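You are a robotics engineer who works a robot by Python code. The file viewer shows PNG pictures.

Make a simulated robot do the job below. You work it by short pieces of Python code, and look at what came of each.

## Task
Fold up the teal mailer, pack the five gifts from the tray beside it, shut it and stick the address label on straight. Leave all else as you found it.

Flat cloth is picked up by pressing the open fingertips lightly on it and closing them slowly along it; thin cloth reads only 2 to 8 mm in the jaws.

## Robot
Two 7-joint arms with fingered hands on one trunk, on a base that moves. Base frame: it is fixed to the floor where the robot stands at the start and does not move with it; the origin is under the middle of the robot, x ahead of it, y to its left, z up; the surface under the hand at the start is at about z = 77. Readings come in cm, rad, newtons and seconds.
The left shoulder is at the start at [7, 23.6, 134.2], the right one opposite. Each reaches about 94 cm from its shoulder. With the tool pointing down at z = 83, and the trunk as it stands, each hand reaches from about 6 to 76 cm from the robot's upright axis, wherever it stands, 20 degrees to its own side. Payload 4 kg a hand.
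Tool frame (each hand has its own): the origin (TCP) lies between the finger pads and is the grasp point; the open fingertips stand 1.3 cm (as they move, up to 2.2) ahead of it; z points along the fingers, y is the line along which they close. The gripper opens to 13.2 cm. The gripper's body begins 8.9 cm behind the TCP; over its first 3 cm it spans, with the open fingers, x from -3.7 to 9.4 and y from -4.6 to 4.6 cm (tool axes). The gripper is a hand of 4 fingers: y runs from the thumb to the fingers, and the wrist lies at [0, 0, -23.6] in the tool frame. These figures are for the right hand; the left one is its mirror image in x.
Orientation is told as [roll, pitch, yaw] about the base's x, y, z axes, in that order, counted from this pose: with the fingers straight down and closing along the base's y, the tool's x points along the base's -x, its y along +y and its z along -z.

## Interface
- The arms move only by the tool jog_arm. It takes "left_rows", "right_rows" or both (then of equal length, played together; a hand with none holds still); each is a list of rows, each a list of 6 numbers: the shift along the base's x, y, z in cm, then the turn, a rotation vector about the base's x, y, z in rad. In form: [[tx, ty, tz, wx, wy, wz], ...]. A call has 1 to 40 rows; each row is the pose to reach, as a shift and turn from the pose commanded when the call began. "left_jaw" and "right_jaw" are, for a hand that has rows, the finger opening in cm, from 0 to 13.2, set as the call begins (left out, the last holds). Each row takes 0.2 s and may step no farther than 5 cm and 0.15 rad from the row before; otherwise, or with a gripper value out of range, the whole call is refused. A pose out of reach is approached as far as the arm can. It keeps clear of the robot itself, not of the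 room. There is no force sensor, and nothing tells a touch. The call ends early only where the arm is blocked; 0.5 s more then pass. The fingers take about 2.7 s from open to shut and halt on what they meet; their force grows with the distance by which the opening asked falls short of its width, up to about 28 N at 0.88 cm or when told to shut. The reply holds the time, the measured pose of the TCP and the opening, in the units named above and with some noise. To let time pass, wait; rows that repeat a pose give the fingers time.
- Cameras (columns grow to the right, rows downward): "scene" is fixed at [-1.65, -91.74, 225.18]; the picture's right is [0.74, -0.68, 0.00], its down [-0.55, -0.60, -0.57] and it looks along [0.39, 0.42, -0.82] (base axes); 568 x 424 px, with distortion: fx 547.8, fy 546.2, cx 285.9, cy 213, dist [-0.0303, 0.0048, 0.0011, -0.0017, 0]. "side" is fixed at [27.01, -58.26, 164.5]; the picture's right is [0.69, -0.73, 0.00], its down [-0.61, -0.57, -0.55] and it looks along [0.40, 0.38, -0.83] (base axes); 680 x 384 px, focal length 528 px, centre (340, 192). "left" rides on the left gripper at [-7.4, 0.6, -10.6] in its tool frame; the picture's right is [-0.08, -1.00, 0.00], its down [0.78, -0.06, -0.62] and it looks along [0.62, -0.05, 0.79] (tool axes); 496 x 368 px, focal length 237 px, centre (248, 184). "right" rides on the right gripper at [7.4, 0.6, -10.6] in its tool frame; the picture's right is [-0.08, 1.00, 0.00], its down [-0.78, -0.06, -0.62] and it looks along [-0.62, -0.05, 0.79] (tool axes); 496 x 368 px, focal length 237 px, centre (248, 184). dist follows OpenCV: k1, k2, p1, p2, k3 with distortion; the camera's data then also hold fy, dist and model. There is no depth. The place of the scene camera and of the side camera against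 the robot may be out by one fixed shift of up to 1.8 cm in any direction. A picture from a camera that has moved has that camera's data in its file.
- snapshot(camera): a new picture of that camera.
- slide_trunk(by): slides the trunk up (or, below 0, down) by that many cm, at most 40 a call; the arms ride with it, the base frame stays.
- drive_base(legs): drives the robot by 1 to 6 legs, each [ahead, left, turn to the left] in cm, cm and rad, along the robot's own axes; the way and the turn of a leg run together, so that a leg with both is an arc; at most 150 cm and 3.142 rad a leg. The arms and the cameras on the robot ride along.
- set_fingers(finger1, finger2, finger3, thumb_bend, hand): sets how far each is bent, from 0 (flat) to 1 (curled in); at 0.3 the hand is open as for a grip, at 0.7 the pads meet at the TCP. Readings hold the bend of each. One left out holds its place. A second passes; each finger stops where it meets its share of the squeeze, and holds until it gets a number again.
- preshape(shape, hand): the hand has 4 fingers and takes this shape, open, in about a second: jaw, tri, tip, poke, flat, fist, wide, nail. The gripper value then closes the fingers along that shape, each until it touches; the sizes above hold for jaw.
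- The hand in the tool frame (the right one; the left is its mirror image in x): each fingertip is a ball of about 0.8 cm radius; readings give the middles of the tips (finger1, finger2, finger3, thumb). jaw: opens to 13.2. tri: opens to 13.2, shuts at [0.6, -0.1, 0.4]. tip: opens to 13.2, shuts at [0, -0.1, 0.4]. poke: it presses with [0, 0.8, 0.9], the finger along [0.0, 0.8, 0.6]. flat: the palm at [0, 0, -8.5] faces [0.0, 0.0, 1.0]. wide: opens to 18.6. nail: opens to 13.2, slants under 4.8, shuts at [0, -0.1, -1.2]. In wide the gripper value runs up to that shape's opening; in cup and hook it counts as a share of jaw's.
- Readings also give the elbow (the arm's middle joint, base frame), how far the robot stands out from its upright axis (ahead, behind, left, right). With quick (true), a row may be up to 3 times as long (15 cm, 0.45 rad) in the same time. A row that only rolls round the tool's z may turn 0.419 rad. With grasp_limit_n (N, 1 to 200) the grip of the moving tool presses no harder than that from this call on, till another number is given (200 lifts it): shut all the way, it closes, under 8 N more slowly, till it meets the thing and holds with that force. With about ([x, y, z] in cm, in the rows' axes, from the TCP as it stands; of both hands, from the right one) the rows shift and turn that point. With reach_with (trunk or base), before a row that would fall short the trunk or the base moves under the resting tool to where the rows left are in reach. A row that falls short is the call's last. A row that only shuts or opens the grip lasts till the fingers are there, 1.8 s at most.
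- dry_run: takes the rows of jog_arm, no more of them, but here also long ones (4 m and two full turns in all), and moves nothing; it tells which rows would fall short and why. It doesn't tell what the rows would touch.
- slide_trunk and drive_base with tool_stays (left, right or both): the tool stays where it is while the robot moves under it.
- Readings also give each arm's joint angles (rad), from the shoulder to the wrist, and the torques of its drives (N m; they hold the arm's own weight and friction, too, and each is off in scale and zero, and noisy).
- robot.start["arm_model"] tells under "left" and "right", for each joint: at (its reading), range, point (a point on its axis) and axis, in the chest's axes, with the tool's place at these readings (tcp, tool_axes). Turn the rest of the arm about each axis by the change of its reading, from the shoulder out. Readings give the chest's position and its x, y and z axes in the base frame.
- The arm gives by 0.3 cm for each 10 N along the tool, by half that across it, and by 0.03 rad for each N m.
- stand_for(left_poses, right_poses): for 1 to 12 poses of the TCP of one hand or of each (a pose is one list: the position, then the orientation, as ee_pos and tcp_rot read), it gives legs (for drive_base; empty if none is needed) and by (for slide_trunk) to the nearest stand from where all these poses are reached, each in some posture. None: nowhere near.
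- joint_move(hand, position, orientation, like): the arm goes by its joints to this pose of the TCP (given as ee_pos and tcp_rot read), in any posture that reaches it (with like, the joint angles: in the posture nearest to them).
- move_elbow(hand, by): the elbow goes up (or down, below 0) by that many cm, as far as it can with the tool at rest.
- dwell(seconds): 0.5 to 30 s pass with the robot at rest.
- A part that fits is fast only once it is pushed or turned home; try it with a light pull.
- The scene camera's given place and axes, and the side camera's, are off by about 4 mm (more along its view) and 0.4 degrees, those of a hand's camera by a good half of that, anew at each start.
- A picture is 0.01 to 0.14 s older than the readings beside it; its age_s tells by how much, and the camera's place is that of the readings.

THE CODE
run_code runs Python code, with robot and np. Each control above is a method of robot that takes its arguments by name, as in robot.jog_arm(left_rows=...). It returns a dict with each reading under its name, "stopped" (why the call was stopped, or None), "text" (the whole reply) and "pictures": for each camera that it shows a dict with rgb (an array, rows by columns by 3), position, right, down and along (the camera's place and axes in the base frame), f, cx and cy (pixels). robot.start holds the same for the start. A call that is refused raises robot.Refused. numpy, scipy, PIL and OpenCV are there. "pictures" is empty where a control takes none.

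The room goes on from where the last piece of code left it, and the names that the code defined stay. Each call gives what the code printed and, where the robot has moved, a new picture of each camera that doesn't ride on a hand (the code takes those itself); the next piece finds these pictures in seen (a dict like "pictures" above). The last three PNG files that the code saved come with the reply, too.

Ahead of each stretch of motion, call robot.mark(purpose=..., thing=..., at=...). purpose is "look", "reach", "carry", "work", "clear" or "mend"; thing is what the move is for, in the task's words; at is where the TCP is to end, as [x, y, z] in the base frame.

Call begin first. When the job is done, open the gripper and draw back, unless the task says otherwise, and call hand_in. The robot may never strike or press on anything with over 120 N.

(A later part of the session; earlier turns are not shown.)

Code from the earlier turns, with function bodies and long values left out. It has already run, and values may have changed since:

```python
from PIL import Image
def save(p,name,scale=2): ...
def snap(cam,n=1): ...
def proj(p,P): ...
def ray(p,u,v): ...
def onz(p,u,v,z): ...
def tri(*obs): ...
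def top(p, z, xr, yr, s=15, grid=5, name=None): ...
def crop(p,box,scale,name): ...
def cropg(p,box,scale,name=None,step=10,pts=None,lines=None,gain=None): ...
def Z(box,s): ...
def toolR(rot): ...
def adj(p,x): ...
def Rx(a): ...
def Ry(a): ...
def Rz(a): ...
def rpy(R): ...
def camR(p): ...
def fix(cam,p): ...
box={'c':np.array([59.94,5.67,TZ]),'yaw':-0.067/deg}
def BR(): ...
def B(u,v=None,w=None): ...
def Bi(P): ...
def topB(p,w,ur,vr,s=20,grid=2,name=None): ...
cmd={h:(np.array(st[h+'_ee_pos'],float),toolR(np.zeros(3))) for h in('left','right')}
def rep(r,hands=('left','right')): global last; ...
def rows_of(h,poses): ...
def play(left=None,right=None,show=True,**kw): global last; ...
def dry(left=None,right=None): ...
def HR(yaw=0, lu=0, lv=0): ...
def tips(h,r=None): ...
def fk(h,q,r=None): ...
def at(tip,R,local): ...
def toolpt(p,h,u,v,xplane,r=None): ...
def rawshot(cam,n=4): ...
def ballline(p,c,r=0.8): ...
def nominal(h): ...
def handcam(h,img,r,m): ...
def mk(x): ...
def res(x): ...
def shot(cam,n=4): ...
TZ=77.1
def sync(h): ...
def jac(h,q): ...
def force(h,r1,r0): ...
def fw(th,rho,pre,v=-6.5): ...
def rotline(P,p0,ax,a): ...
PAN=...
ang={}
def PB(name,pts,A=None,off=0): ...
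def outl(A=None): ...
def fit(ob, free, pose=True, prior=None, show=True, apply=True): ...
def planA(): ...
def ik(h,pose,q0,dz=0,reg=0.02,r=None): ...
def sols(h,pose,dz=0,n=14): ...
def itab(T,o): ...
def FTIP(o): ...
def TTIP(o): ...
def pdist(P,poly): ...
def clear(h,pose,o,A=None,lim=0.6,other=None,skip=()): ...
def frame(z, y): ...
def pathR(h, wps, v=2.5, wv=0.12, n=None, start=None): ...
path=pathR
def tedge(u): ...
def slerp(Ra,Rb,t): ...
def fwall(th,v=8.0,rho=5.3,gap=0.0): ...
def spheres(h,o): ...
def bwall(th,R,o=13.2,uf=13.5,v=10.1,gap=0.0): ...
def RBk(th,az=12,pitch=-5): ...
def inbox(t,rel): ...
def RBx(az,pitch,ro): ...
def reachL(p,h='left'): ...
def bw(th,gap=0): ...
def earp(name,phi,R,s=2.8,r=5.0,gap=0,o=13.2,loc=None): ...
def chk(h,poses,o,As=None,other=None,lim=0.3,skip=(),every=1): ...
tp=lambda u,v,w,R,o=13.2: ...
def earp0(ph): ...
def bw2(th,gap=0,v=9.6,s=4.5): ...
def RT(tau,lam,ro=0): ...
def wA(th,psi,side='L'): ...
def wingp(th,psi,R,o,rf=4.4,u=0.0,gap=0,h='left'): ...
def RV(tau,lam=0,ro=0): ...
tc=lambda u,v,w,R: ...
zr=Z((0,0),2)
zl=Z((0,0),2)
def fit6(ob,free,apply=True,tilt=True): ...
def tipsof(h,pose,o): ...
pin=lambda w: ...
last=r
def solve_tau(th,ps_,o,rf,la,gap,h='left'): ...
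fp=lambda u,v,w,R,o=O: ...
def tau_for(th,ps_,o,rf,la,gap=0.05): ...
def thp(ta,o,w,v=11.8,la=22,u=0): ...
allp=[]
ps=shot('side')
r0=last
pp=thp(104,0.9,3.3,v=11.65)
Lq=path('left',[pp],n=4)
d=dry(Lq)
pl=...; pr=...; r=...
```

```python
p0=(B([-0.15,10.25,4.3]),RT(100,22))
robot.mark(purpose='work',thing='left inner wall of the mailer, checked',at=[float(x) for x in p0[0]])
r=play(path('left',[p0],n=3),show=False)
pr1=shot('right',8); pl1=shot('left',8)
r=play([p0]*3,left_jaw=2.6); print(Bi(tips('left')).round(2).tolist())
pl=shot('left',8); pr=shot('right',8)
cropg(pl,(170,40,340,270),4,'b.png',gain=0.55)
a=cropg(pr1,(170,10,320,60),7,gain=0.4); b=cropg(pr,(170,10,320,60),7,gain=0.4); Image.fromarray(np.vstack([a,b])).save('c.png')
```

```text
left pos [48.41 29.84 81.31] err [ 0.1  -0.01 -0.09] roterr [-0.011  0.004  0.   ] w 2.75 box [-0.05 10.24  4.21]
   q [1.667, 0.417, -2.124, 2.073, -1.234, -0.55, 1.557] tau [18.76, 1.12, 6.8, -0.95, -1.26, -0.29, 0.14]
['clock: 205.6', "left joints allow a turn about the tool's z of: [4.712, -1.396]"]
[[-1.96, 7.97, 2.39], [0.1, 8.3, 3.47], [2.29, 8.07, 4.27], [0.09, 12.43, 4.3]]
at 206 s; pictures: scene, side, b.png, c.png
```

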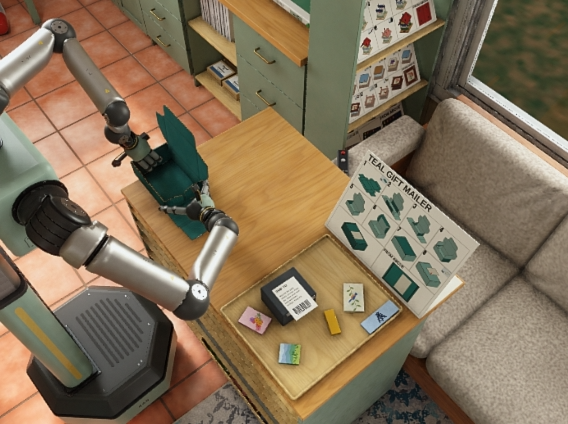

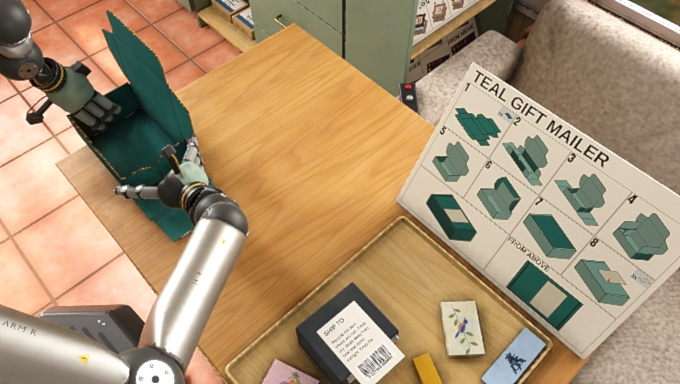

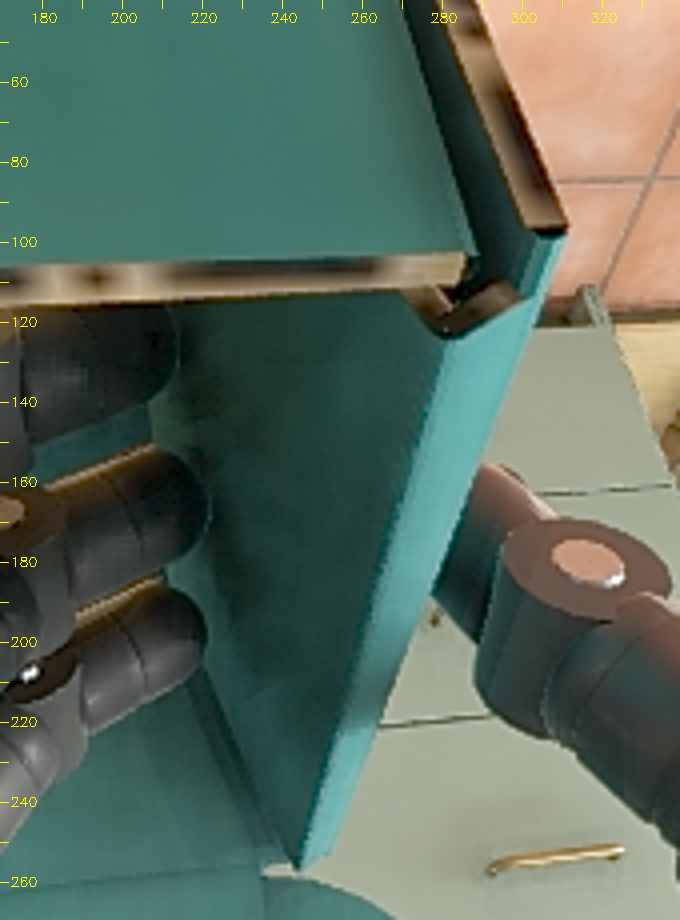

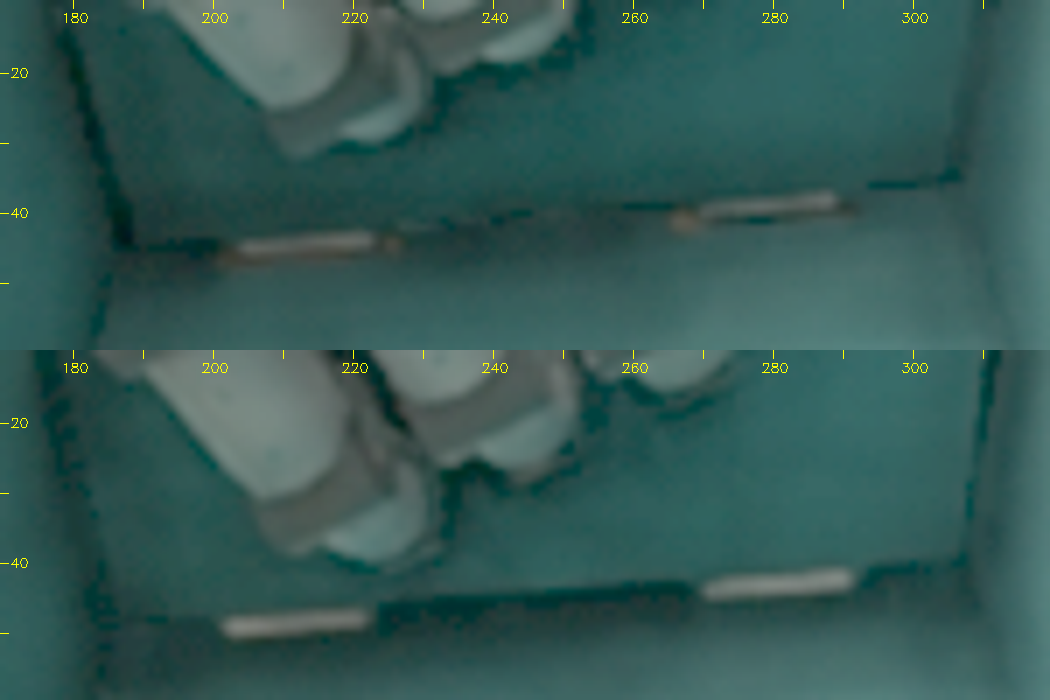

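```python
ang.update(oL=91,sL=62,iL=102,Bk=88,F=91.5,eFL=90,eBL=90)
Rp4=RT(95,52)
pw=lambda w,u=3.2,v=10.25:(B([u,v,w]),Rp4)
for w in (5.4,4.6,4.0,3.6):
    print(w,tipsof('left',pw(w),2.6)[0].round(1).tolist(),clear('left',pw(w),2.6,None,0.8))
Lq=path('left',[pw(5.3)],v=1.0,wv=0.08)
chk('left',Lq,2.6,lim=0.5,skip=('iL',))
dry(Lq+[pw(3.0)]);
```

```text
5.4 [[2.2, 8.4, 3.1], [3.6, 8.2, 4.9], [5.0, 8.0, 6.7], [3.5, 12.5, 5.3]] {'f1dist/iL': 0.18, 'f1tip/iL': -0.22, 'f2dist/iL': 0.8, 'f2tip/iL': 0.4}
4.6 [[2.2, 8.4, 2.3], [3.6, 8.2, 4.1], [5.0, 8.0, 5.9], [3.5, 12.5, 4.5]] {'body/F': 0.7, 'body/sL': 0.62, 'f1dist/iL': -0.03, 'f1tip/iL': -0.42, 'f2dist/iL': 0.59, 'f2tip/iL': 0.2, 'body/iL': 0.62}
4.0 [[2.2, 8.4, 1.7], [3.6, 8.2, 3.5], [5.0, 8.0, 5.3], [3.5, 12.5, 3.9]] {'f1tip/floor': 0.69, 'f1prox/F': 0.48, 'body/F': 0.11, 'body/eFL': 0.59, 'body/oL': 0.45, 'body/sL': 0.03, 'f1dist/iL': -0.18, 'f1tip/iL': -0.58, 'f2dist/iL': 0.44, 'f2tip/iL': 0.04, 'f3tip/iL': 0.66, 'body/iL': 0.03}
3.6 [[2.2, 8.4, 1.3], [3.6, 8.2, 3.1], [5.0, 8.0, 4.9], [3.5, 12.5, 3.5]] {'f1dist/floor': 0.51, 'f1tip/floor': 0.29, 'f1prox/F': 0.35, 'body/F': -0.28, 'body/eFL': 0.2, 'body/oL': 0.07, 'body/sL': -0.37, 'f1dist/iL': -0.29, 'f1tip/iL': -0.68, 'f2dist/iL': 0.33, 'f2tip/iL': -0.06, 'f3tip/iL': 0.56, 'body/iL': -0.37, 'f1dist/table': 0.73, 'f1tip/table': 0.53}
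0 [ 0.  10.2  4.3] {}
1 [ 0.5 10.2  4.5] {}
2 [ 1.  10.2  4.6] {}
3 [ 1.5 10.2  4.8] {}
4 [ 2.  10.2  5. ] {}
5 [ 2.6 10.2  5.1] {}
6 [ 3.  10.2  5.3] {}
7 [ 3.2 10.2  5.3] {}
every row is in reach
left fingertips at the last pose, as now bent (base frame): [[50.6, 27.4, 77.8], [51.9, 27.5, 79.7], [53.3, 27.3, 81.5], [52.0, 31.8, 80.1]]
at 206 s; pictures: scene, side
```

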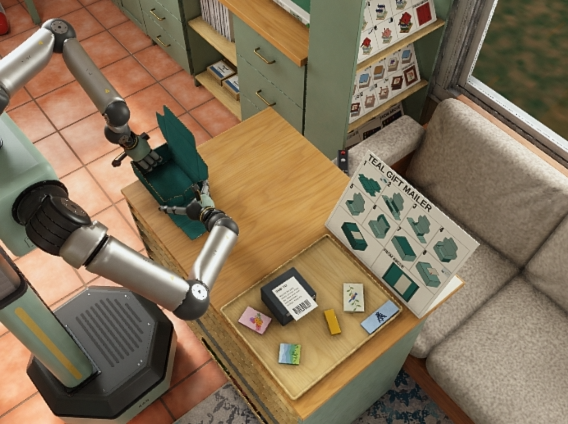

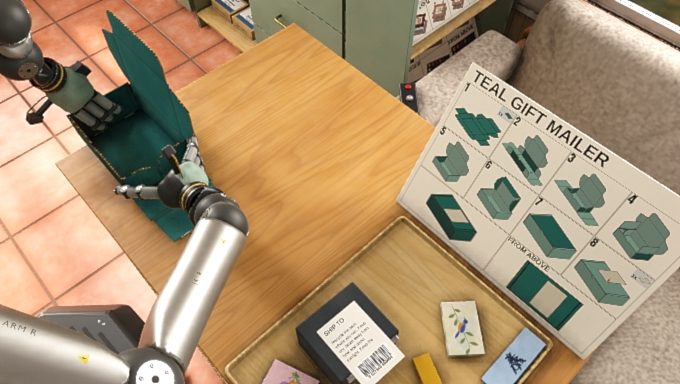

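```python
pw=lambda w,u=3.9,v=10.25:(B([u,v,w]),Rp4)
Lq=path('left',[pw(5.25)],v=0.9,wv=0.08)
robot.mark(purpose='work',thing='top of the left side wall of the mailer',at=[float(x) for x in pw(3.6)[0]])
r=play(Lq); r0=r; print(Bi(tips('left')).round(2).tolist())
pr1=shot('right',6)
for w in (4.6,4.0):
    r=play(path('left',[pw(w)],n=2),show=False); e=np.array(r['left_ee_pos'])-cmd['left'][0]
    print(w,e.round(2),force('left',r,r0).round(1),r['stopped'])
    if e[2]>0.45: break
pl=shot('left',4); pr=shot('right',8); ps=shot('side')
cropg(pl,(0,0,496,368),2,'b.png',gain=0.7,lines=outl())
a=cropg(pr1,(170,0,320,60),7,gain=0.4); b=cropg(pr,(170,0,320,60),7,gain=0.4); Image.fromarray(np.vstack([a,b])).save('c.png')
cropg(ps,(20,40,200,190),6,'a.png',lines=outl(),gain=0.6)
```

```text
left pos [52.39 29.66 82.29] err [ 0.04  0.05 -0.06] roterr [-0.007  0.008 -0.003] w 2.66 box [ 3.94 10.3   5.19]
   q [1.604, 0.452, -2.351, 2.149, -0.833, -1.267, 1.414] tau [18.84, 0.05, 6.9, 0.69, -0.08, -0.76, 0.11]
['clock: 208.3', "left joints allow a turn about the tool's z of: [4.887, -5.061]"]
[[2.92, 8.15, 2.89], [4.26, 8.29, 4.74], [5.75, 8.05, 6.53], [4.18, 12.61, 5.09]]
4.6 [0.13 0.05 0.09] [-1.   0.1  3.2] None
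4.0 [ 0.13 -0.07  0.02] [-1.2 -1.3  3.4] None
at 210 s; pictures: scene, side, b.png, c.png, a.png
```

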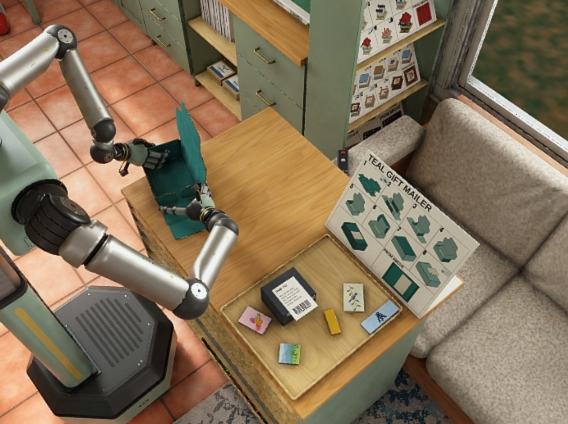

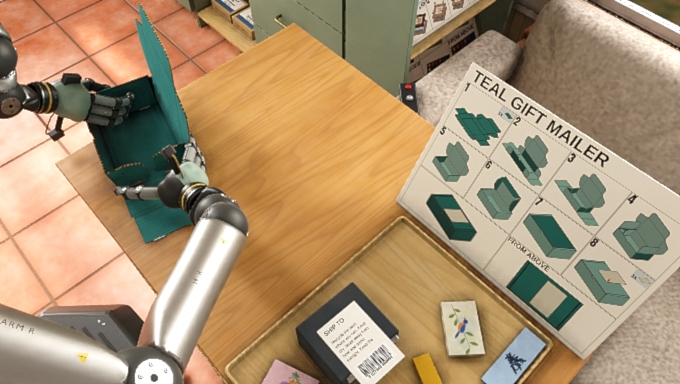

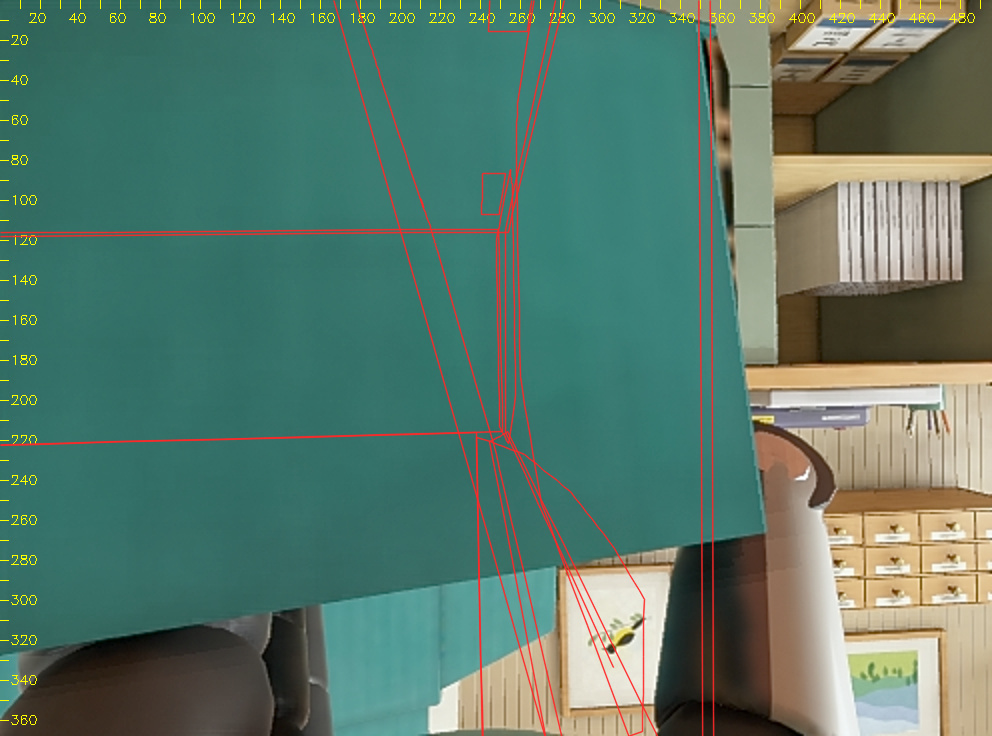

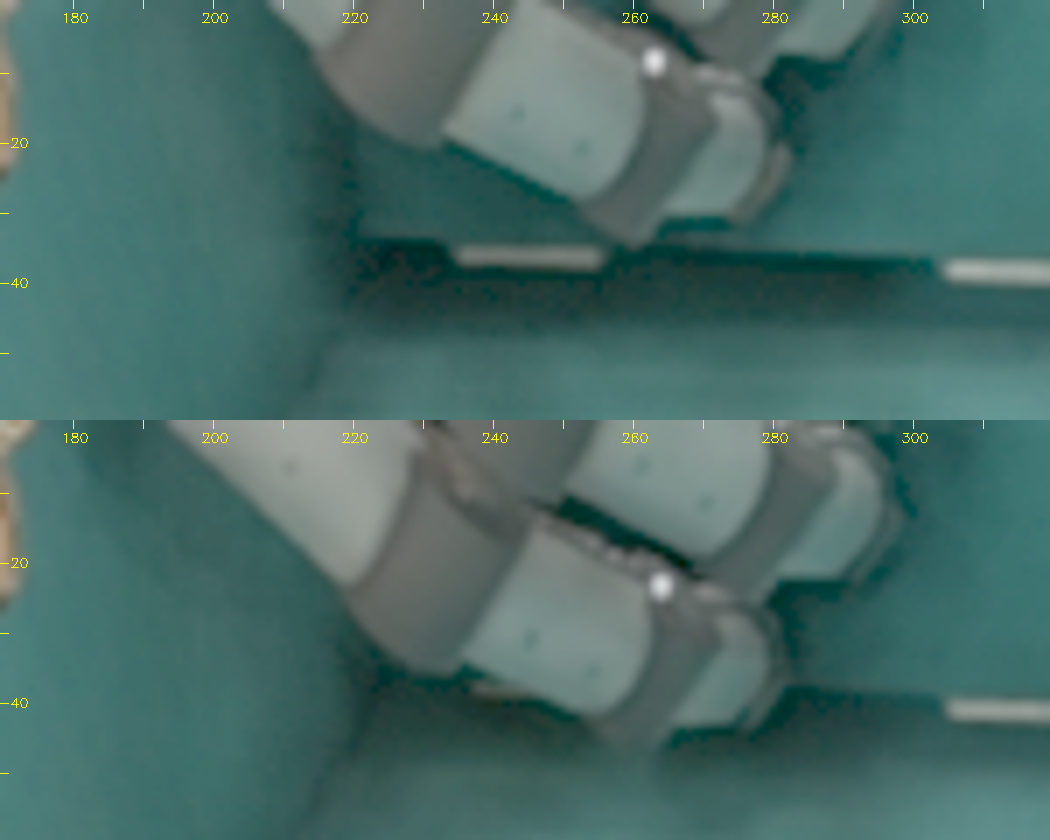

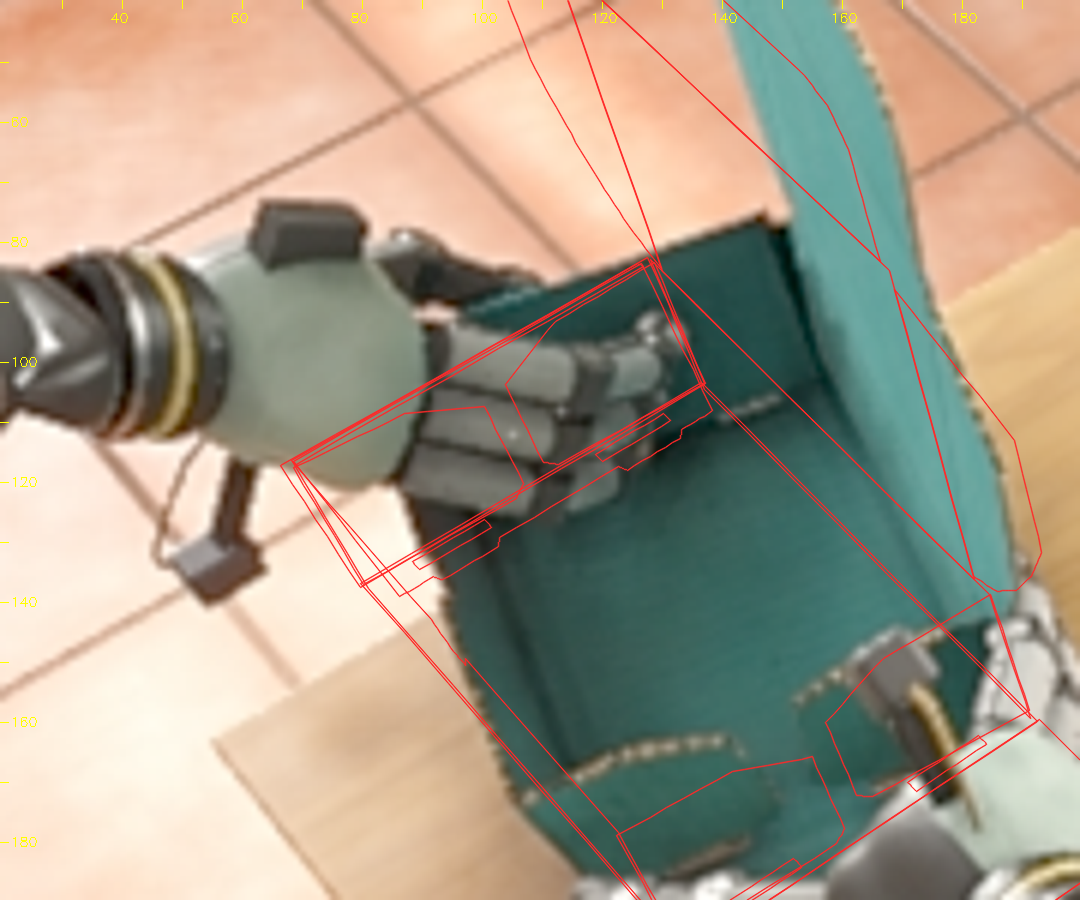

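```python
pc=shot('scene')
print(last['right_width'],last['right_bend'],Bi(tips('right')).round(2))
cropg(pr,(0,0,496,368),2,'c.png',gain=0.6)
cropg(ps,(40,0,280,260),4,'a.png',gain=0.6)
cropg(pc,(110,90,240,255),6,'b.png',gain=0.6)
```

```text
14.4 [0.23, 0.23, 0.23, 0.2] [[  8.42  -9.23   5.67]
 [  8.36 -10.03   3.48]
 [  8.35 -10.69   1.32]
 [ -8.09 -10.37   3.56]]
at 210 s; pictures: c.png, a.png, b.png
```

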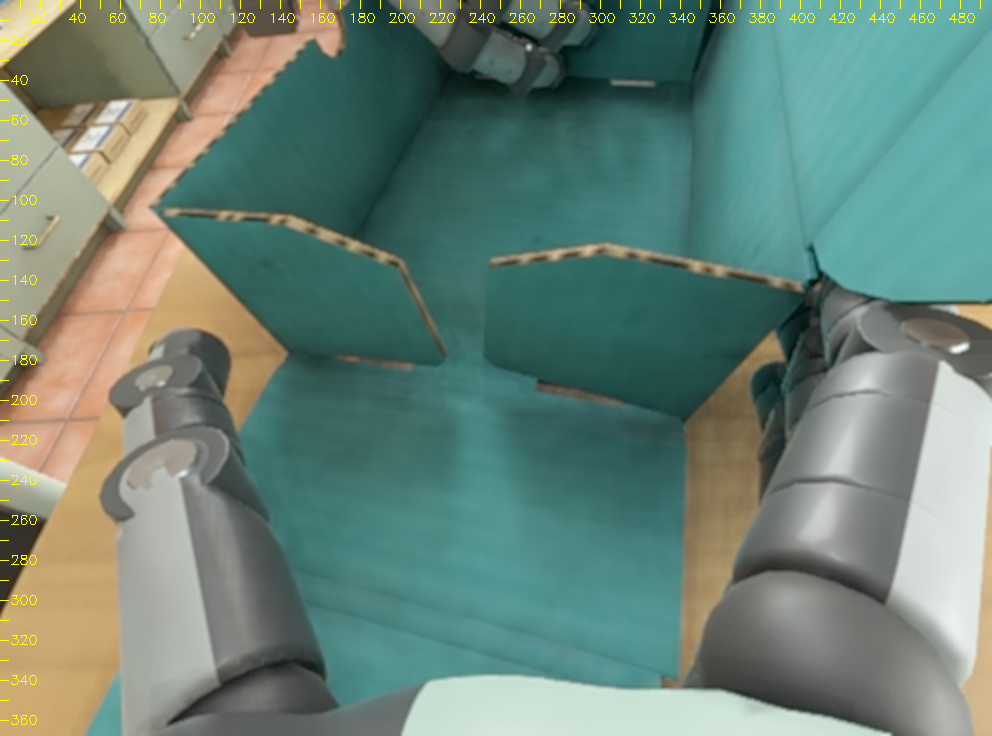

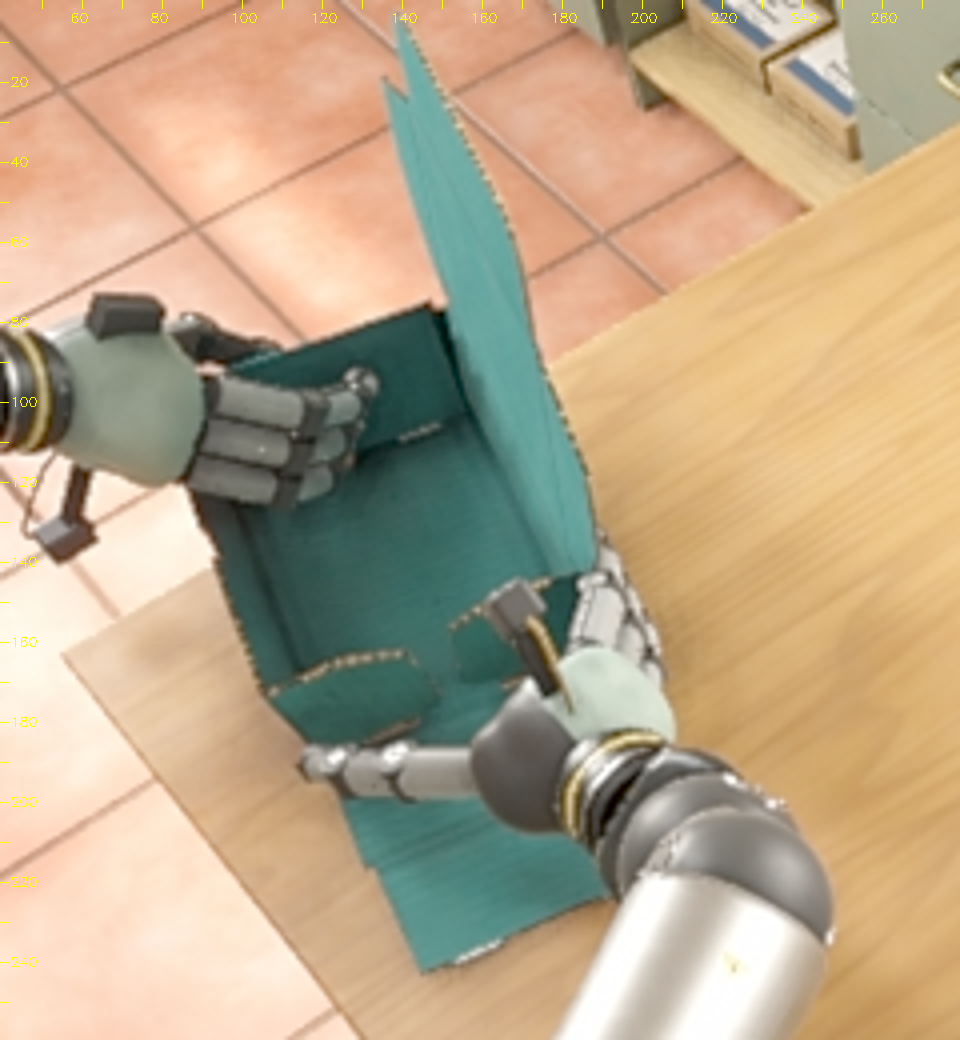

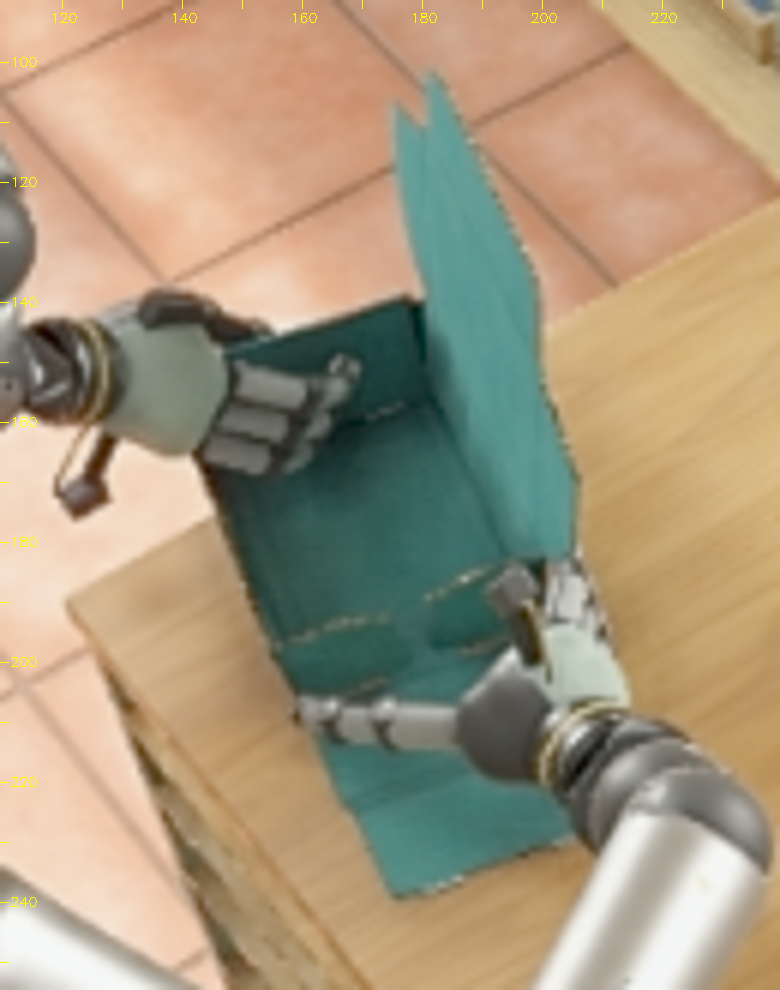

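```python
za=Z((40,0),4); zb=Z((110,90),6)
box['yaw']=-17; box['c']=np.array([49.3,20.0,TZ]); ang.update(F=80,Bk=82,oL=88,sL=62,iL=102)
ob=[(pr,zr(150,208),'F',(-13.5,-10.5)),(pr,zr(808,291),'Bk',(13.45,-10.5)),(pr,zr(401,263),'eFR',(-11.65,-16.95)),(pr,zr(490,263),'eBR',(11.65,-16.95)),(pr,zr(290,218),'eFR',(-13.05,-14.5)),(pr,zr(605,248),'eBR',(13.05,-14.5)),
(pr,zr(287,357),'floor',(-6.92,-10.8)),(pr,zr(686,420),'floor',(6.92,-10.8)),(pr,zr(633,85),'iL',(3.7,24.4)),(pr,zr(694,82),'iL',(6.3,24.25)),(pr,zr(307,40),'F',(-13.5,-1.1)),
(ps,za(384,75),'dL',(24.1,15.2)),(ps,za(264,695),'F',(-13.5,-10.5)),(ps,za(420,972),'iR',(-6.3,-24.25)),(ps,za(365,868),'oR',(-7.03,-17.35)),(ps,za(431,300),'oL',(7.03,17.35)),(ps,za(420,432),'iL',(3.7,24.4)),(ps,za(213,553),'F',(-13.5,1.1)),
(pc,zb(394,897),'iR',(-6.3,-24.25)),(pc,zb(395,102),'dL',(24.1,15.2)),(pc,zb(405,294),'oL',(7.03,17.35)),(pl,zl(766,531),'F',(-13.5,10.5)),(pl,zl(300,607),'F',[(-13.5,10.5),(-13.5,1.1)])]
cc,RR=fit6(ob,['F','Bk','eFR','eBR','lid','oL','iL'],tilt=True)
print(((tips('right')-cc)@RR).round(2)); print(((tips('left')-cc)@RR).round(2)); print([round(float(tedge(u)),1) for u in (-7,0,7)])
cropg(pr,(0,0,496,368),2,'c.png',gain=0.6,lines=outl())
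cropg(ps,(40,0,280,260),4,'a.png',gain=0.6,lines=outl())
print(clear('left',cmd['left'],2.6,lim=1.0))
```

```text
c [49.6  20.32 76.97] yaw -18.27 roll,pitch [ 0.1 -0.6] {'F': 82.6, 'Bk': 81.5, 'eFR': 90.2, 'eBR': 91.6, 'lid': -0.6, 'oL': 88.9, 'iL': 93.2} res [ 2.1 -0.3 -0.5 -4.5 -1.  -0.6  0.7  0.9 -0.8 -0.2  0.6 -0.7 -0.1  1.3 -2.8  4.5  0.3 -1.1 -2.7 -0.4  2.8 -1.2  0.3  2.1  0.4  1.2  1.7  1.9  0.9
  1.4  0.1  1.   0.5  0.9 -2.4 -5.2  0.3  1.6  0.1  0.7  0.8  0.5 -0.2  1.  -0.8  0. ]
[[  9.1   -7.99   5.72]
 [  9.23  -8.77   3.52]
 [  9.37  -9.42   1.36]
 [ -6.59 -13.31   3.77]]
[[-0.57  7.36  1.81]
 [ 0.7   7.8   3.68]
 [ 2.21  7.95  5.47]
 [-0.43 11.81  4.19]]
[5.7, 7.5, 9.3]
{'f1dist/floor': 0.91, 'f1tip/floor': 0.69, 'f1prox/F': -0.42, 'body/F': 0.32, 'thdist/eFL': 0.59, 'thtip/eFL': 0.54, 'thprox/oL': 0.75, 'thmid/oL': 0.66, 'thdist/oL': 0.21, 'thtip/oL': 0.13, 'thprox/sL': 0.75, 'thmid/sL': 0.94, 'f1dist/iL': -0.25, 'f1tip/iL': -0.73, 'f2dist/iL': 0.36, 'f2tip/iL': -0.13, 'f3dist/iL': 0.96, 'f3tip/iL': 0.47, 'thprox/iL': 0.87, 'f1tip/table': 0.93}
at 210 s; pictures: c.png, a.png
```

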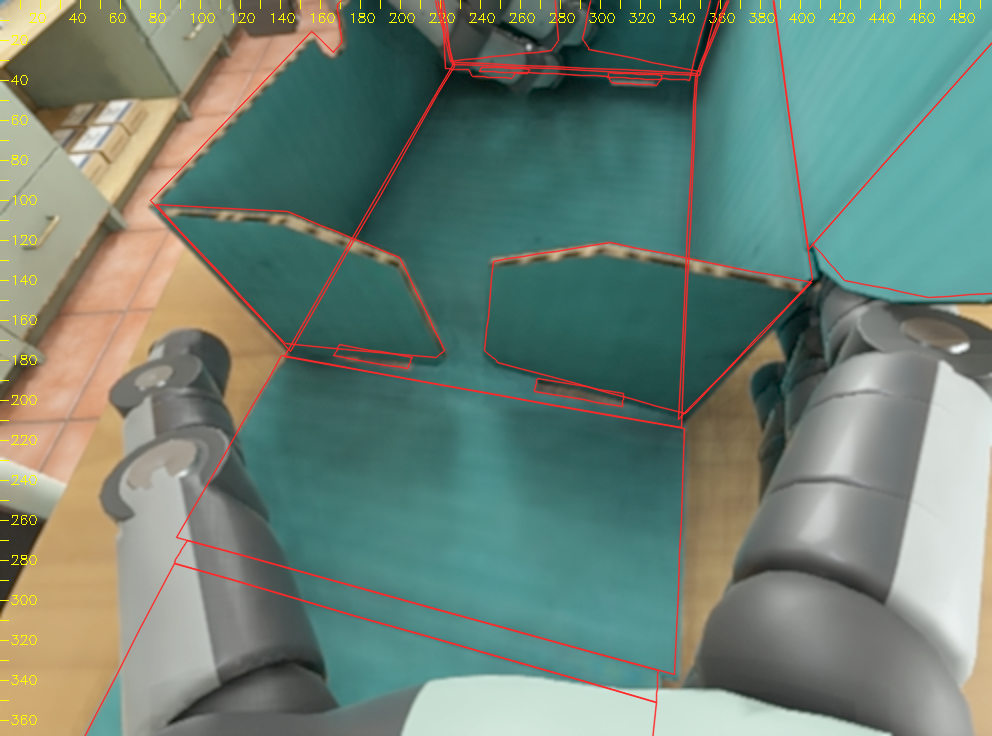

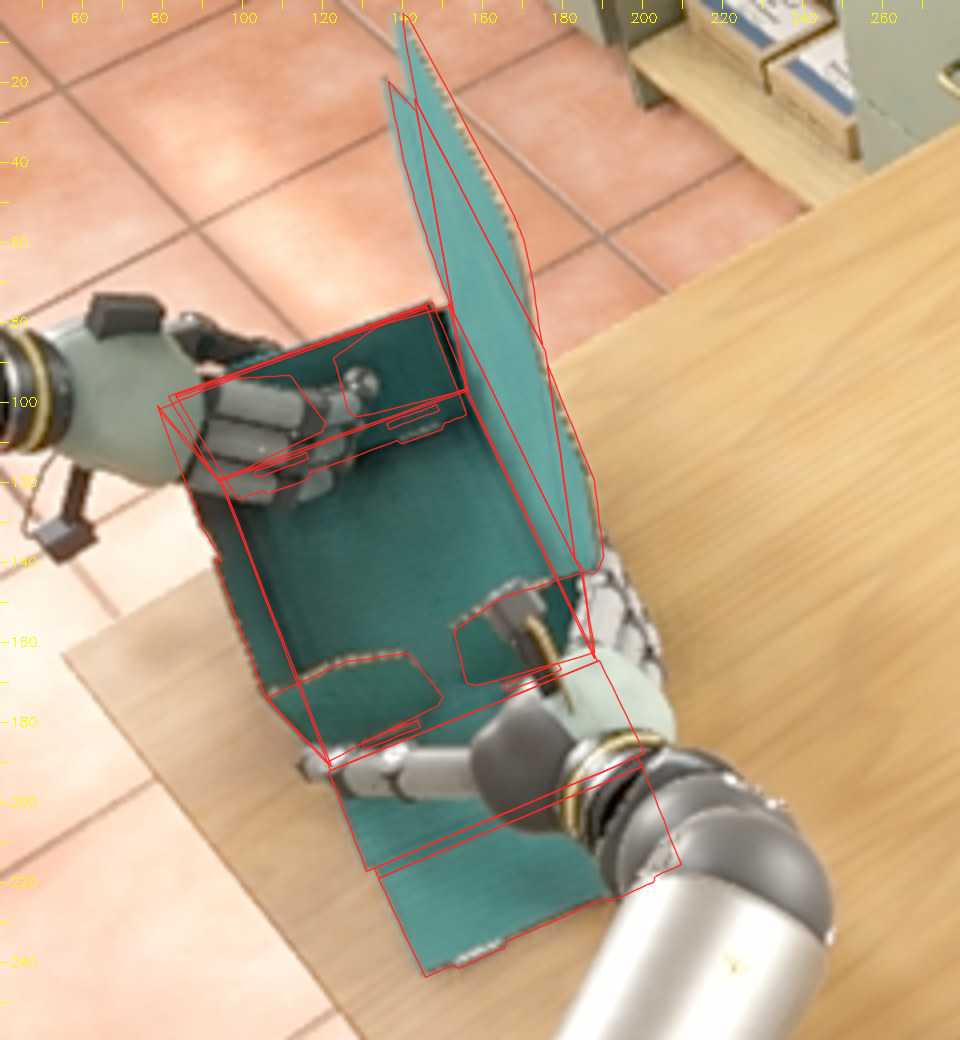

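```python
Rv=RV(19)
print(np.round(Bi(cmd['right'][0]),2))
Ra=path('right',[tc(0.9,-11.2,3.45,slerp(cmd['right'][1],Rv,0.45)),tc(0.1,-8.9,3.5,Rv)],n=8)
d=dry(None,Ra)
if 'every row' in d['text']:
    robot.mark(purpose='mend',thing='front and back walls of the mailer',at=[float(x) for x in Ra[-1][0]])
    r=play(None,Ra,right_jaw=18.0,grasp_limit_n=24); print(Bi(tips('right')).round(2).tolist())
    pr1=shot('right')
    r=play(None,[tc(0.05,-8.9,3.6,Rv)]*10,right_jaw=13.4); print(r['right_bend'],Bi(tips('right')).round(2).tolist()); print(Bi(tips('left')).round(2).tolist())
    pr=shot('right'); ps=shot('side')
    ang.update(F=91,Bk=91)
    cropg(pr1,(0,0,496,368),2,'b.png',gain=0.6,lines=outl())
    cropg(pr,(0,0,496,368),2,'c.png',gain=0.6,lines=outl())
    cropg(ps,(40,0,280,260),4,'a.png',gain=0.6,lines=outl())
```

```text
[  1.23 -11.06   3.6 ]
every row is in reach
right fingertips at the last pose, as now bent (base frame): [[55.0, 10.1, 82.7], [54.7, 9.4, 80.5], [54.4, 8.7, 78.3], [39.0, 14.3, 80.6]]
right pos [46.77 11.9  80.61] err [-0.14  0.06  0.01] roterr [0.003 0.005 0.011] w 18.06 box [-0.05 -8.88  3.51]
   q [0.321, 0.862, -0.935, 1.824, -0.408, 0.209, 2.175] tau [11.62, 6.22, 8.65, 5.06, 1.27, 0.51, -0.06]
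['clock: 213.0', "right joints allow a turn about the tool's z of: [1.222, -5.411]"]
[[9.88, -9.04, 5.99], [9.76, -9.72, 3.73], [9.81, -10.41, 1.64], [-10.0, -10.28, 4.09]]
right pos [46.74 11.86 80.71] err [-0.12  0.01  0.01] roterr [0.003 0.001 0.011] w 13.84 box [-0.07 -8.93  3.61]
   q [0.319, 0.866, -0.935, 1.827, -0.408, 0.211, 2.173] tau [12.12, 4.66, 8.82, 5.0, 1.66, 0.19, 0.08]
['clock: 215.5', "right joints allow a turn about the tool's z of: [1.222, -5.411]"]
[0.26, 0.28, 0.28, 0.26] [[7.77, -7.88, 5.69], [7.55, -8.51, 3.47], [7.52, -9.22, 1.29], [-8.14, -8.91, 3.56]]
[[-0.5, 7.52, 1.87], [0.83, 8.01, 3.66], [2.32, 8.18, 5.46], [-0.38, 12.29, 4.02]]
at 216 s; pictures: scene, side, b.png, c.png, a.png
```

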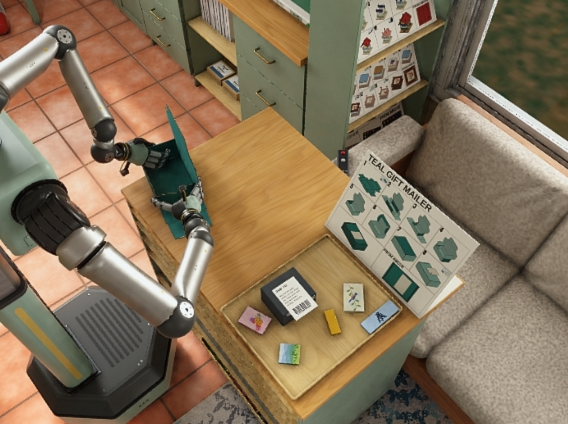

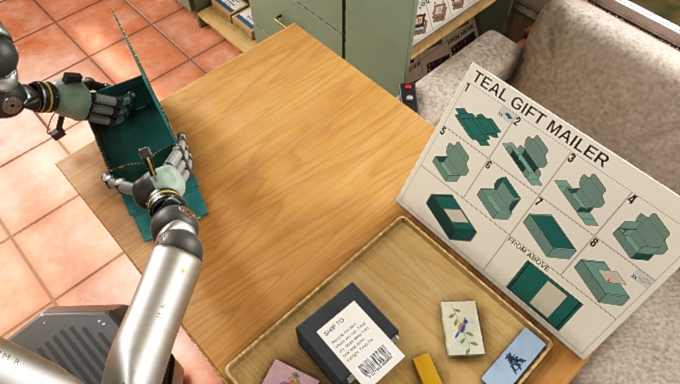

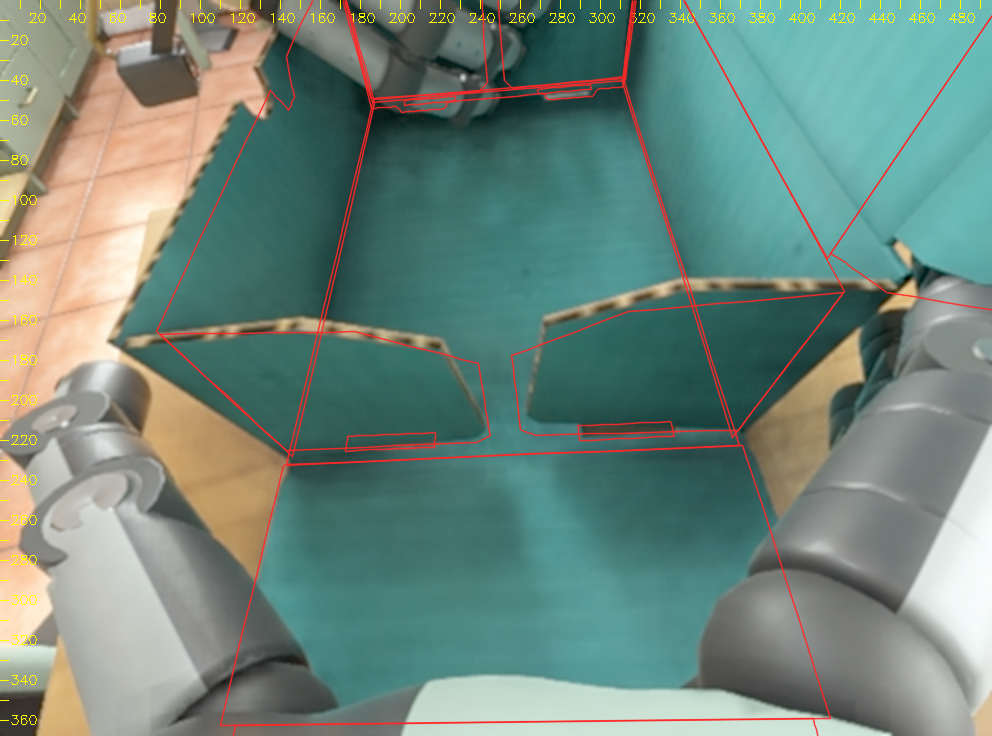

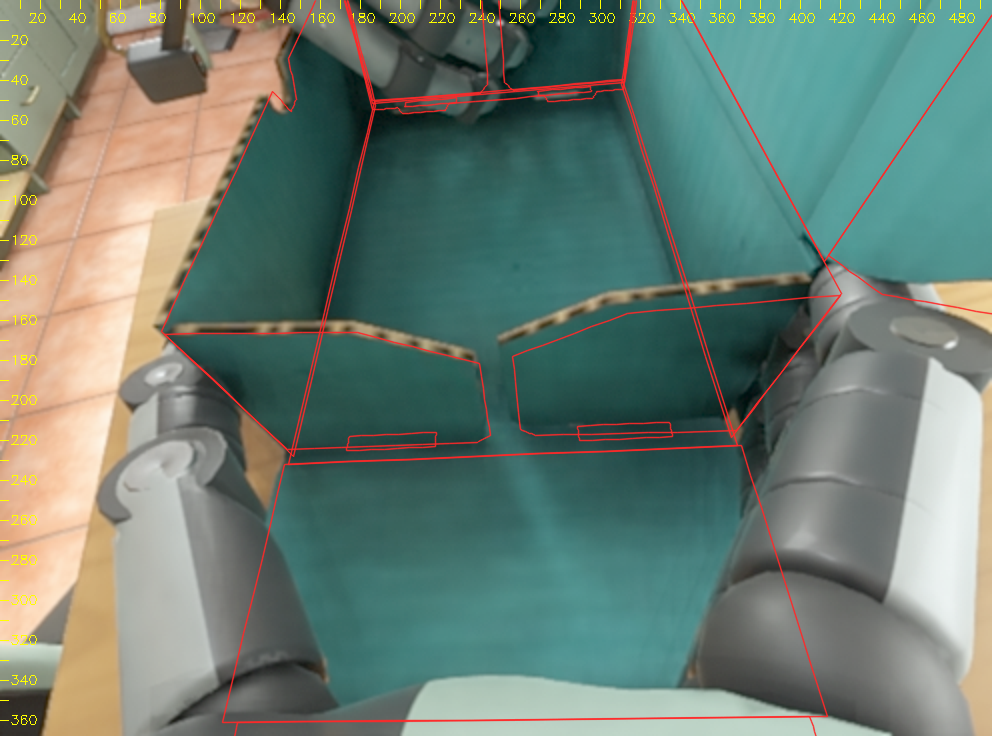

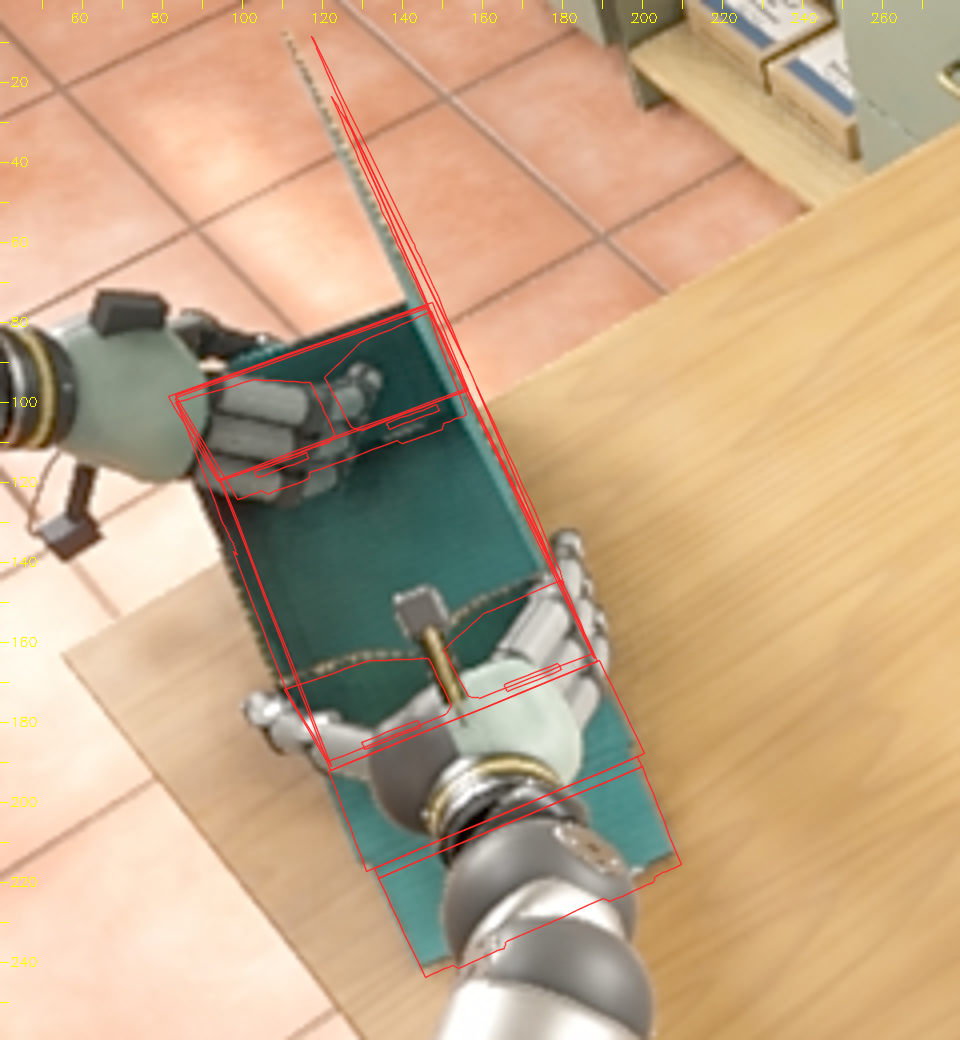

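```python
box['c']=box['c']+BR()@[-0.1,0.3,0]; box['yaw']=-17.8
def rel(p): return (Bi(p[0]),BR().T@p[1])
def absb(q,c,yaw): return (c+Rz(yaw)@q[0],Rz(yaw)@q[1])
c0=box['c'].copy(); y0=box['yaw']; qR=rel(cmd['right']); qL0=rel(cmd['left']); print(qL0[0].round(2))
c1=np.array([49.3,16.2,TZ]); y1=-6.0
qL1=(np.array([3.9,10.25,5.35]),BR().T@RT(95,52))
N=12; Lq=[];Rq=[]
for i in range(1,N+1):
    s=i/N; s=s*s*(3-2*s); c=c0+(c1-c0)*s; y=y0+(y1-y0)*s
    pL=qL0[0]+(qL1[0]-qL0[0])*s; pL[2]=qL0[0][2]+(5.35-qL0[0][2])*min(1,i/3)
    Lq.append(absb((pL,slerp(qL0[1],qL1[1],s)),c,y)); Rq.append(absb(qR,c,y))
print(np.round(Lq[-1][0]-cmd['left'][0],2),np.round(Rq[-1][0]-cmd['right'][0],2))
d=dry(Lq,Rq)
if 'every row' in d['text']:
    robot.mark(purpose='mend',thing='mailer, drawn back onto the table',at=[float(x) for x in Rq[-1][0]])
    r=play(Lq[:2],Rq[:2],show=False)
    r=play(Lq[2:],Rq[2:],left_jaw=4.0)
    box['c']=c1; box['yaw']=y1
    print(Bi(tips('right')).round(2).tolist()); print(Bi(tips('left')).round(2).tolist()); print([round(float(tedge(u)),1) for u in (-7,0,7)])
    pr=shot('right'); ps=shot('side'); pl=shot('left')
    ang.update(F=92,Bk=92,oL=88,sL=60,iL=88)
    cropg(pl,(0,0,496,368),2,'b.png',gain=0.6,lines=outl())
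    cropg(pr,(0,0,496,368),2,'c.png',gain=0.6,lines=outl())
    cropg(ps,(40,0,280,260),4,'a.png',gain=0.6,lines=outl())
```

```text
[-0.13  9.39  4.  ]
[ 1.9  -3.62  1.35] [ 1.55 -4.81  0.  ]
every row is in reach
left fingertips at the last pose, as now bent (base frame): [[53.0, 24.0, 80.2], [54.4, 23.9, 82.0], [55.8, 23.6, 83.8], [54.8, 28.3, 82.4]]
right fingertips at the last pose, as now bent (base frame): [[56.4, 7.1, 82.8], [56.0, 6.6, 80.5], [55.9, 5.8, 78.3], [40.5, 8.0, 80.6]]
left pos [54.22 25.81 82.6 ] err [-0.03 -0.18  0.15] roterr [-0.008  0.002 -0.002] w 4.02 box [2.81 6.34 5.5 ]
   q [1.597, 0.384, -2.297, 2.084, -0.846, -1.215, 1.391] tau [19.46, 0.74, 6.63, 0.13, -0.1, -0.8, 0.07]
right pos [48.52  6.93 80.73] err [ 0.11 -0.11  0.03] roterr [-0.     0.008  0.001] w 13.94 box [  3.16 -13.38   3.63]
   q [0.511, 0.885, -0.984, 1.618, -0.649, 0.503, 2.086] tau [13.36, 6.52, 9.36, 4.0, 1.02, 0.49, -0.09]
['clock: 218.7', "left joints allow a turn about the tool's z of: [4.712, -5.061]", "right joints allow a turn about the tool's z of: [1.222, -5.76]"]
[[8.06, -8.39, 5.67], [7.89, -9.02, 3.51], [7.76, -9.73, 1.27], [-7.73, -9.22, 3.62]]
[[2.88, 7.45, 3.07], [4.27, 7.27, 5.0], [5.71, 7.07, 6.78], [4.14, 13.04, 5.59]]
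[11.1, 11.4, 11.7]
at 219 s; pictures: scene, side, b.png, c.png, a.png
```

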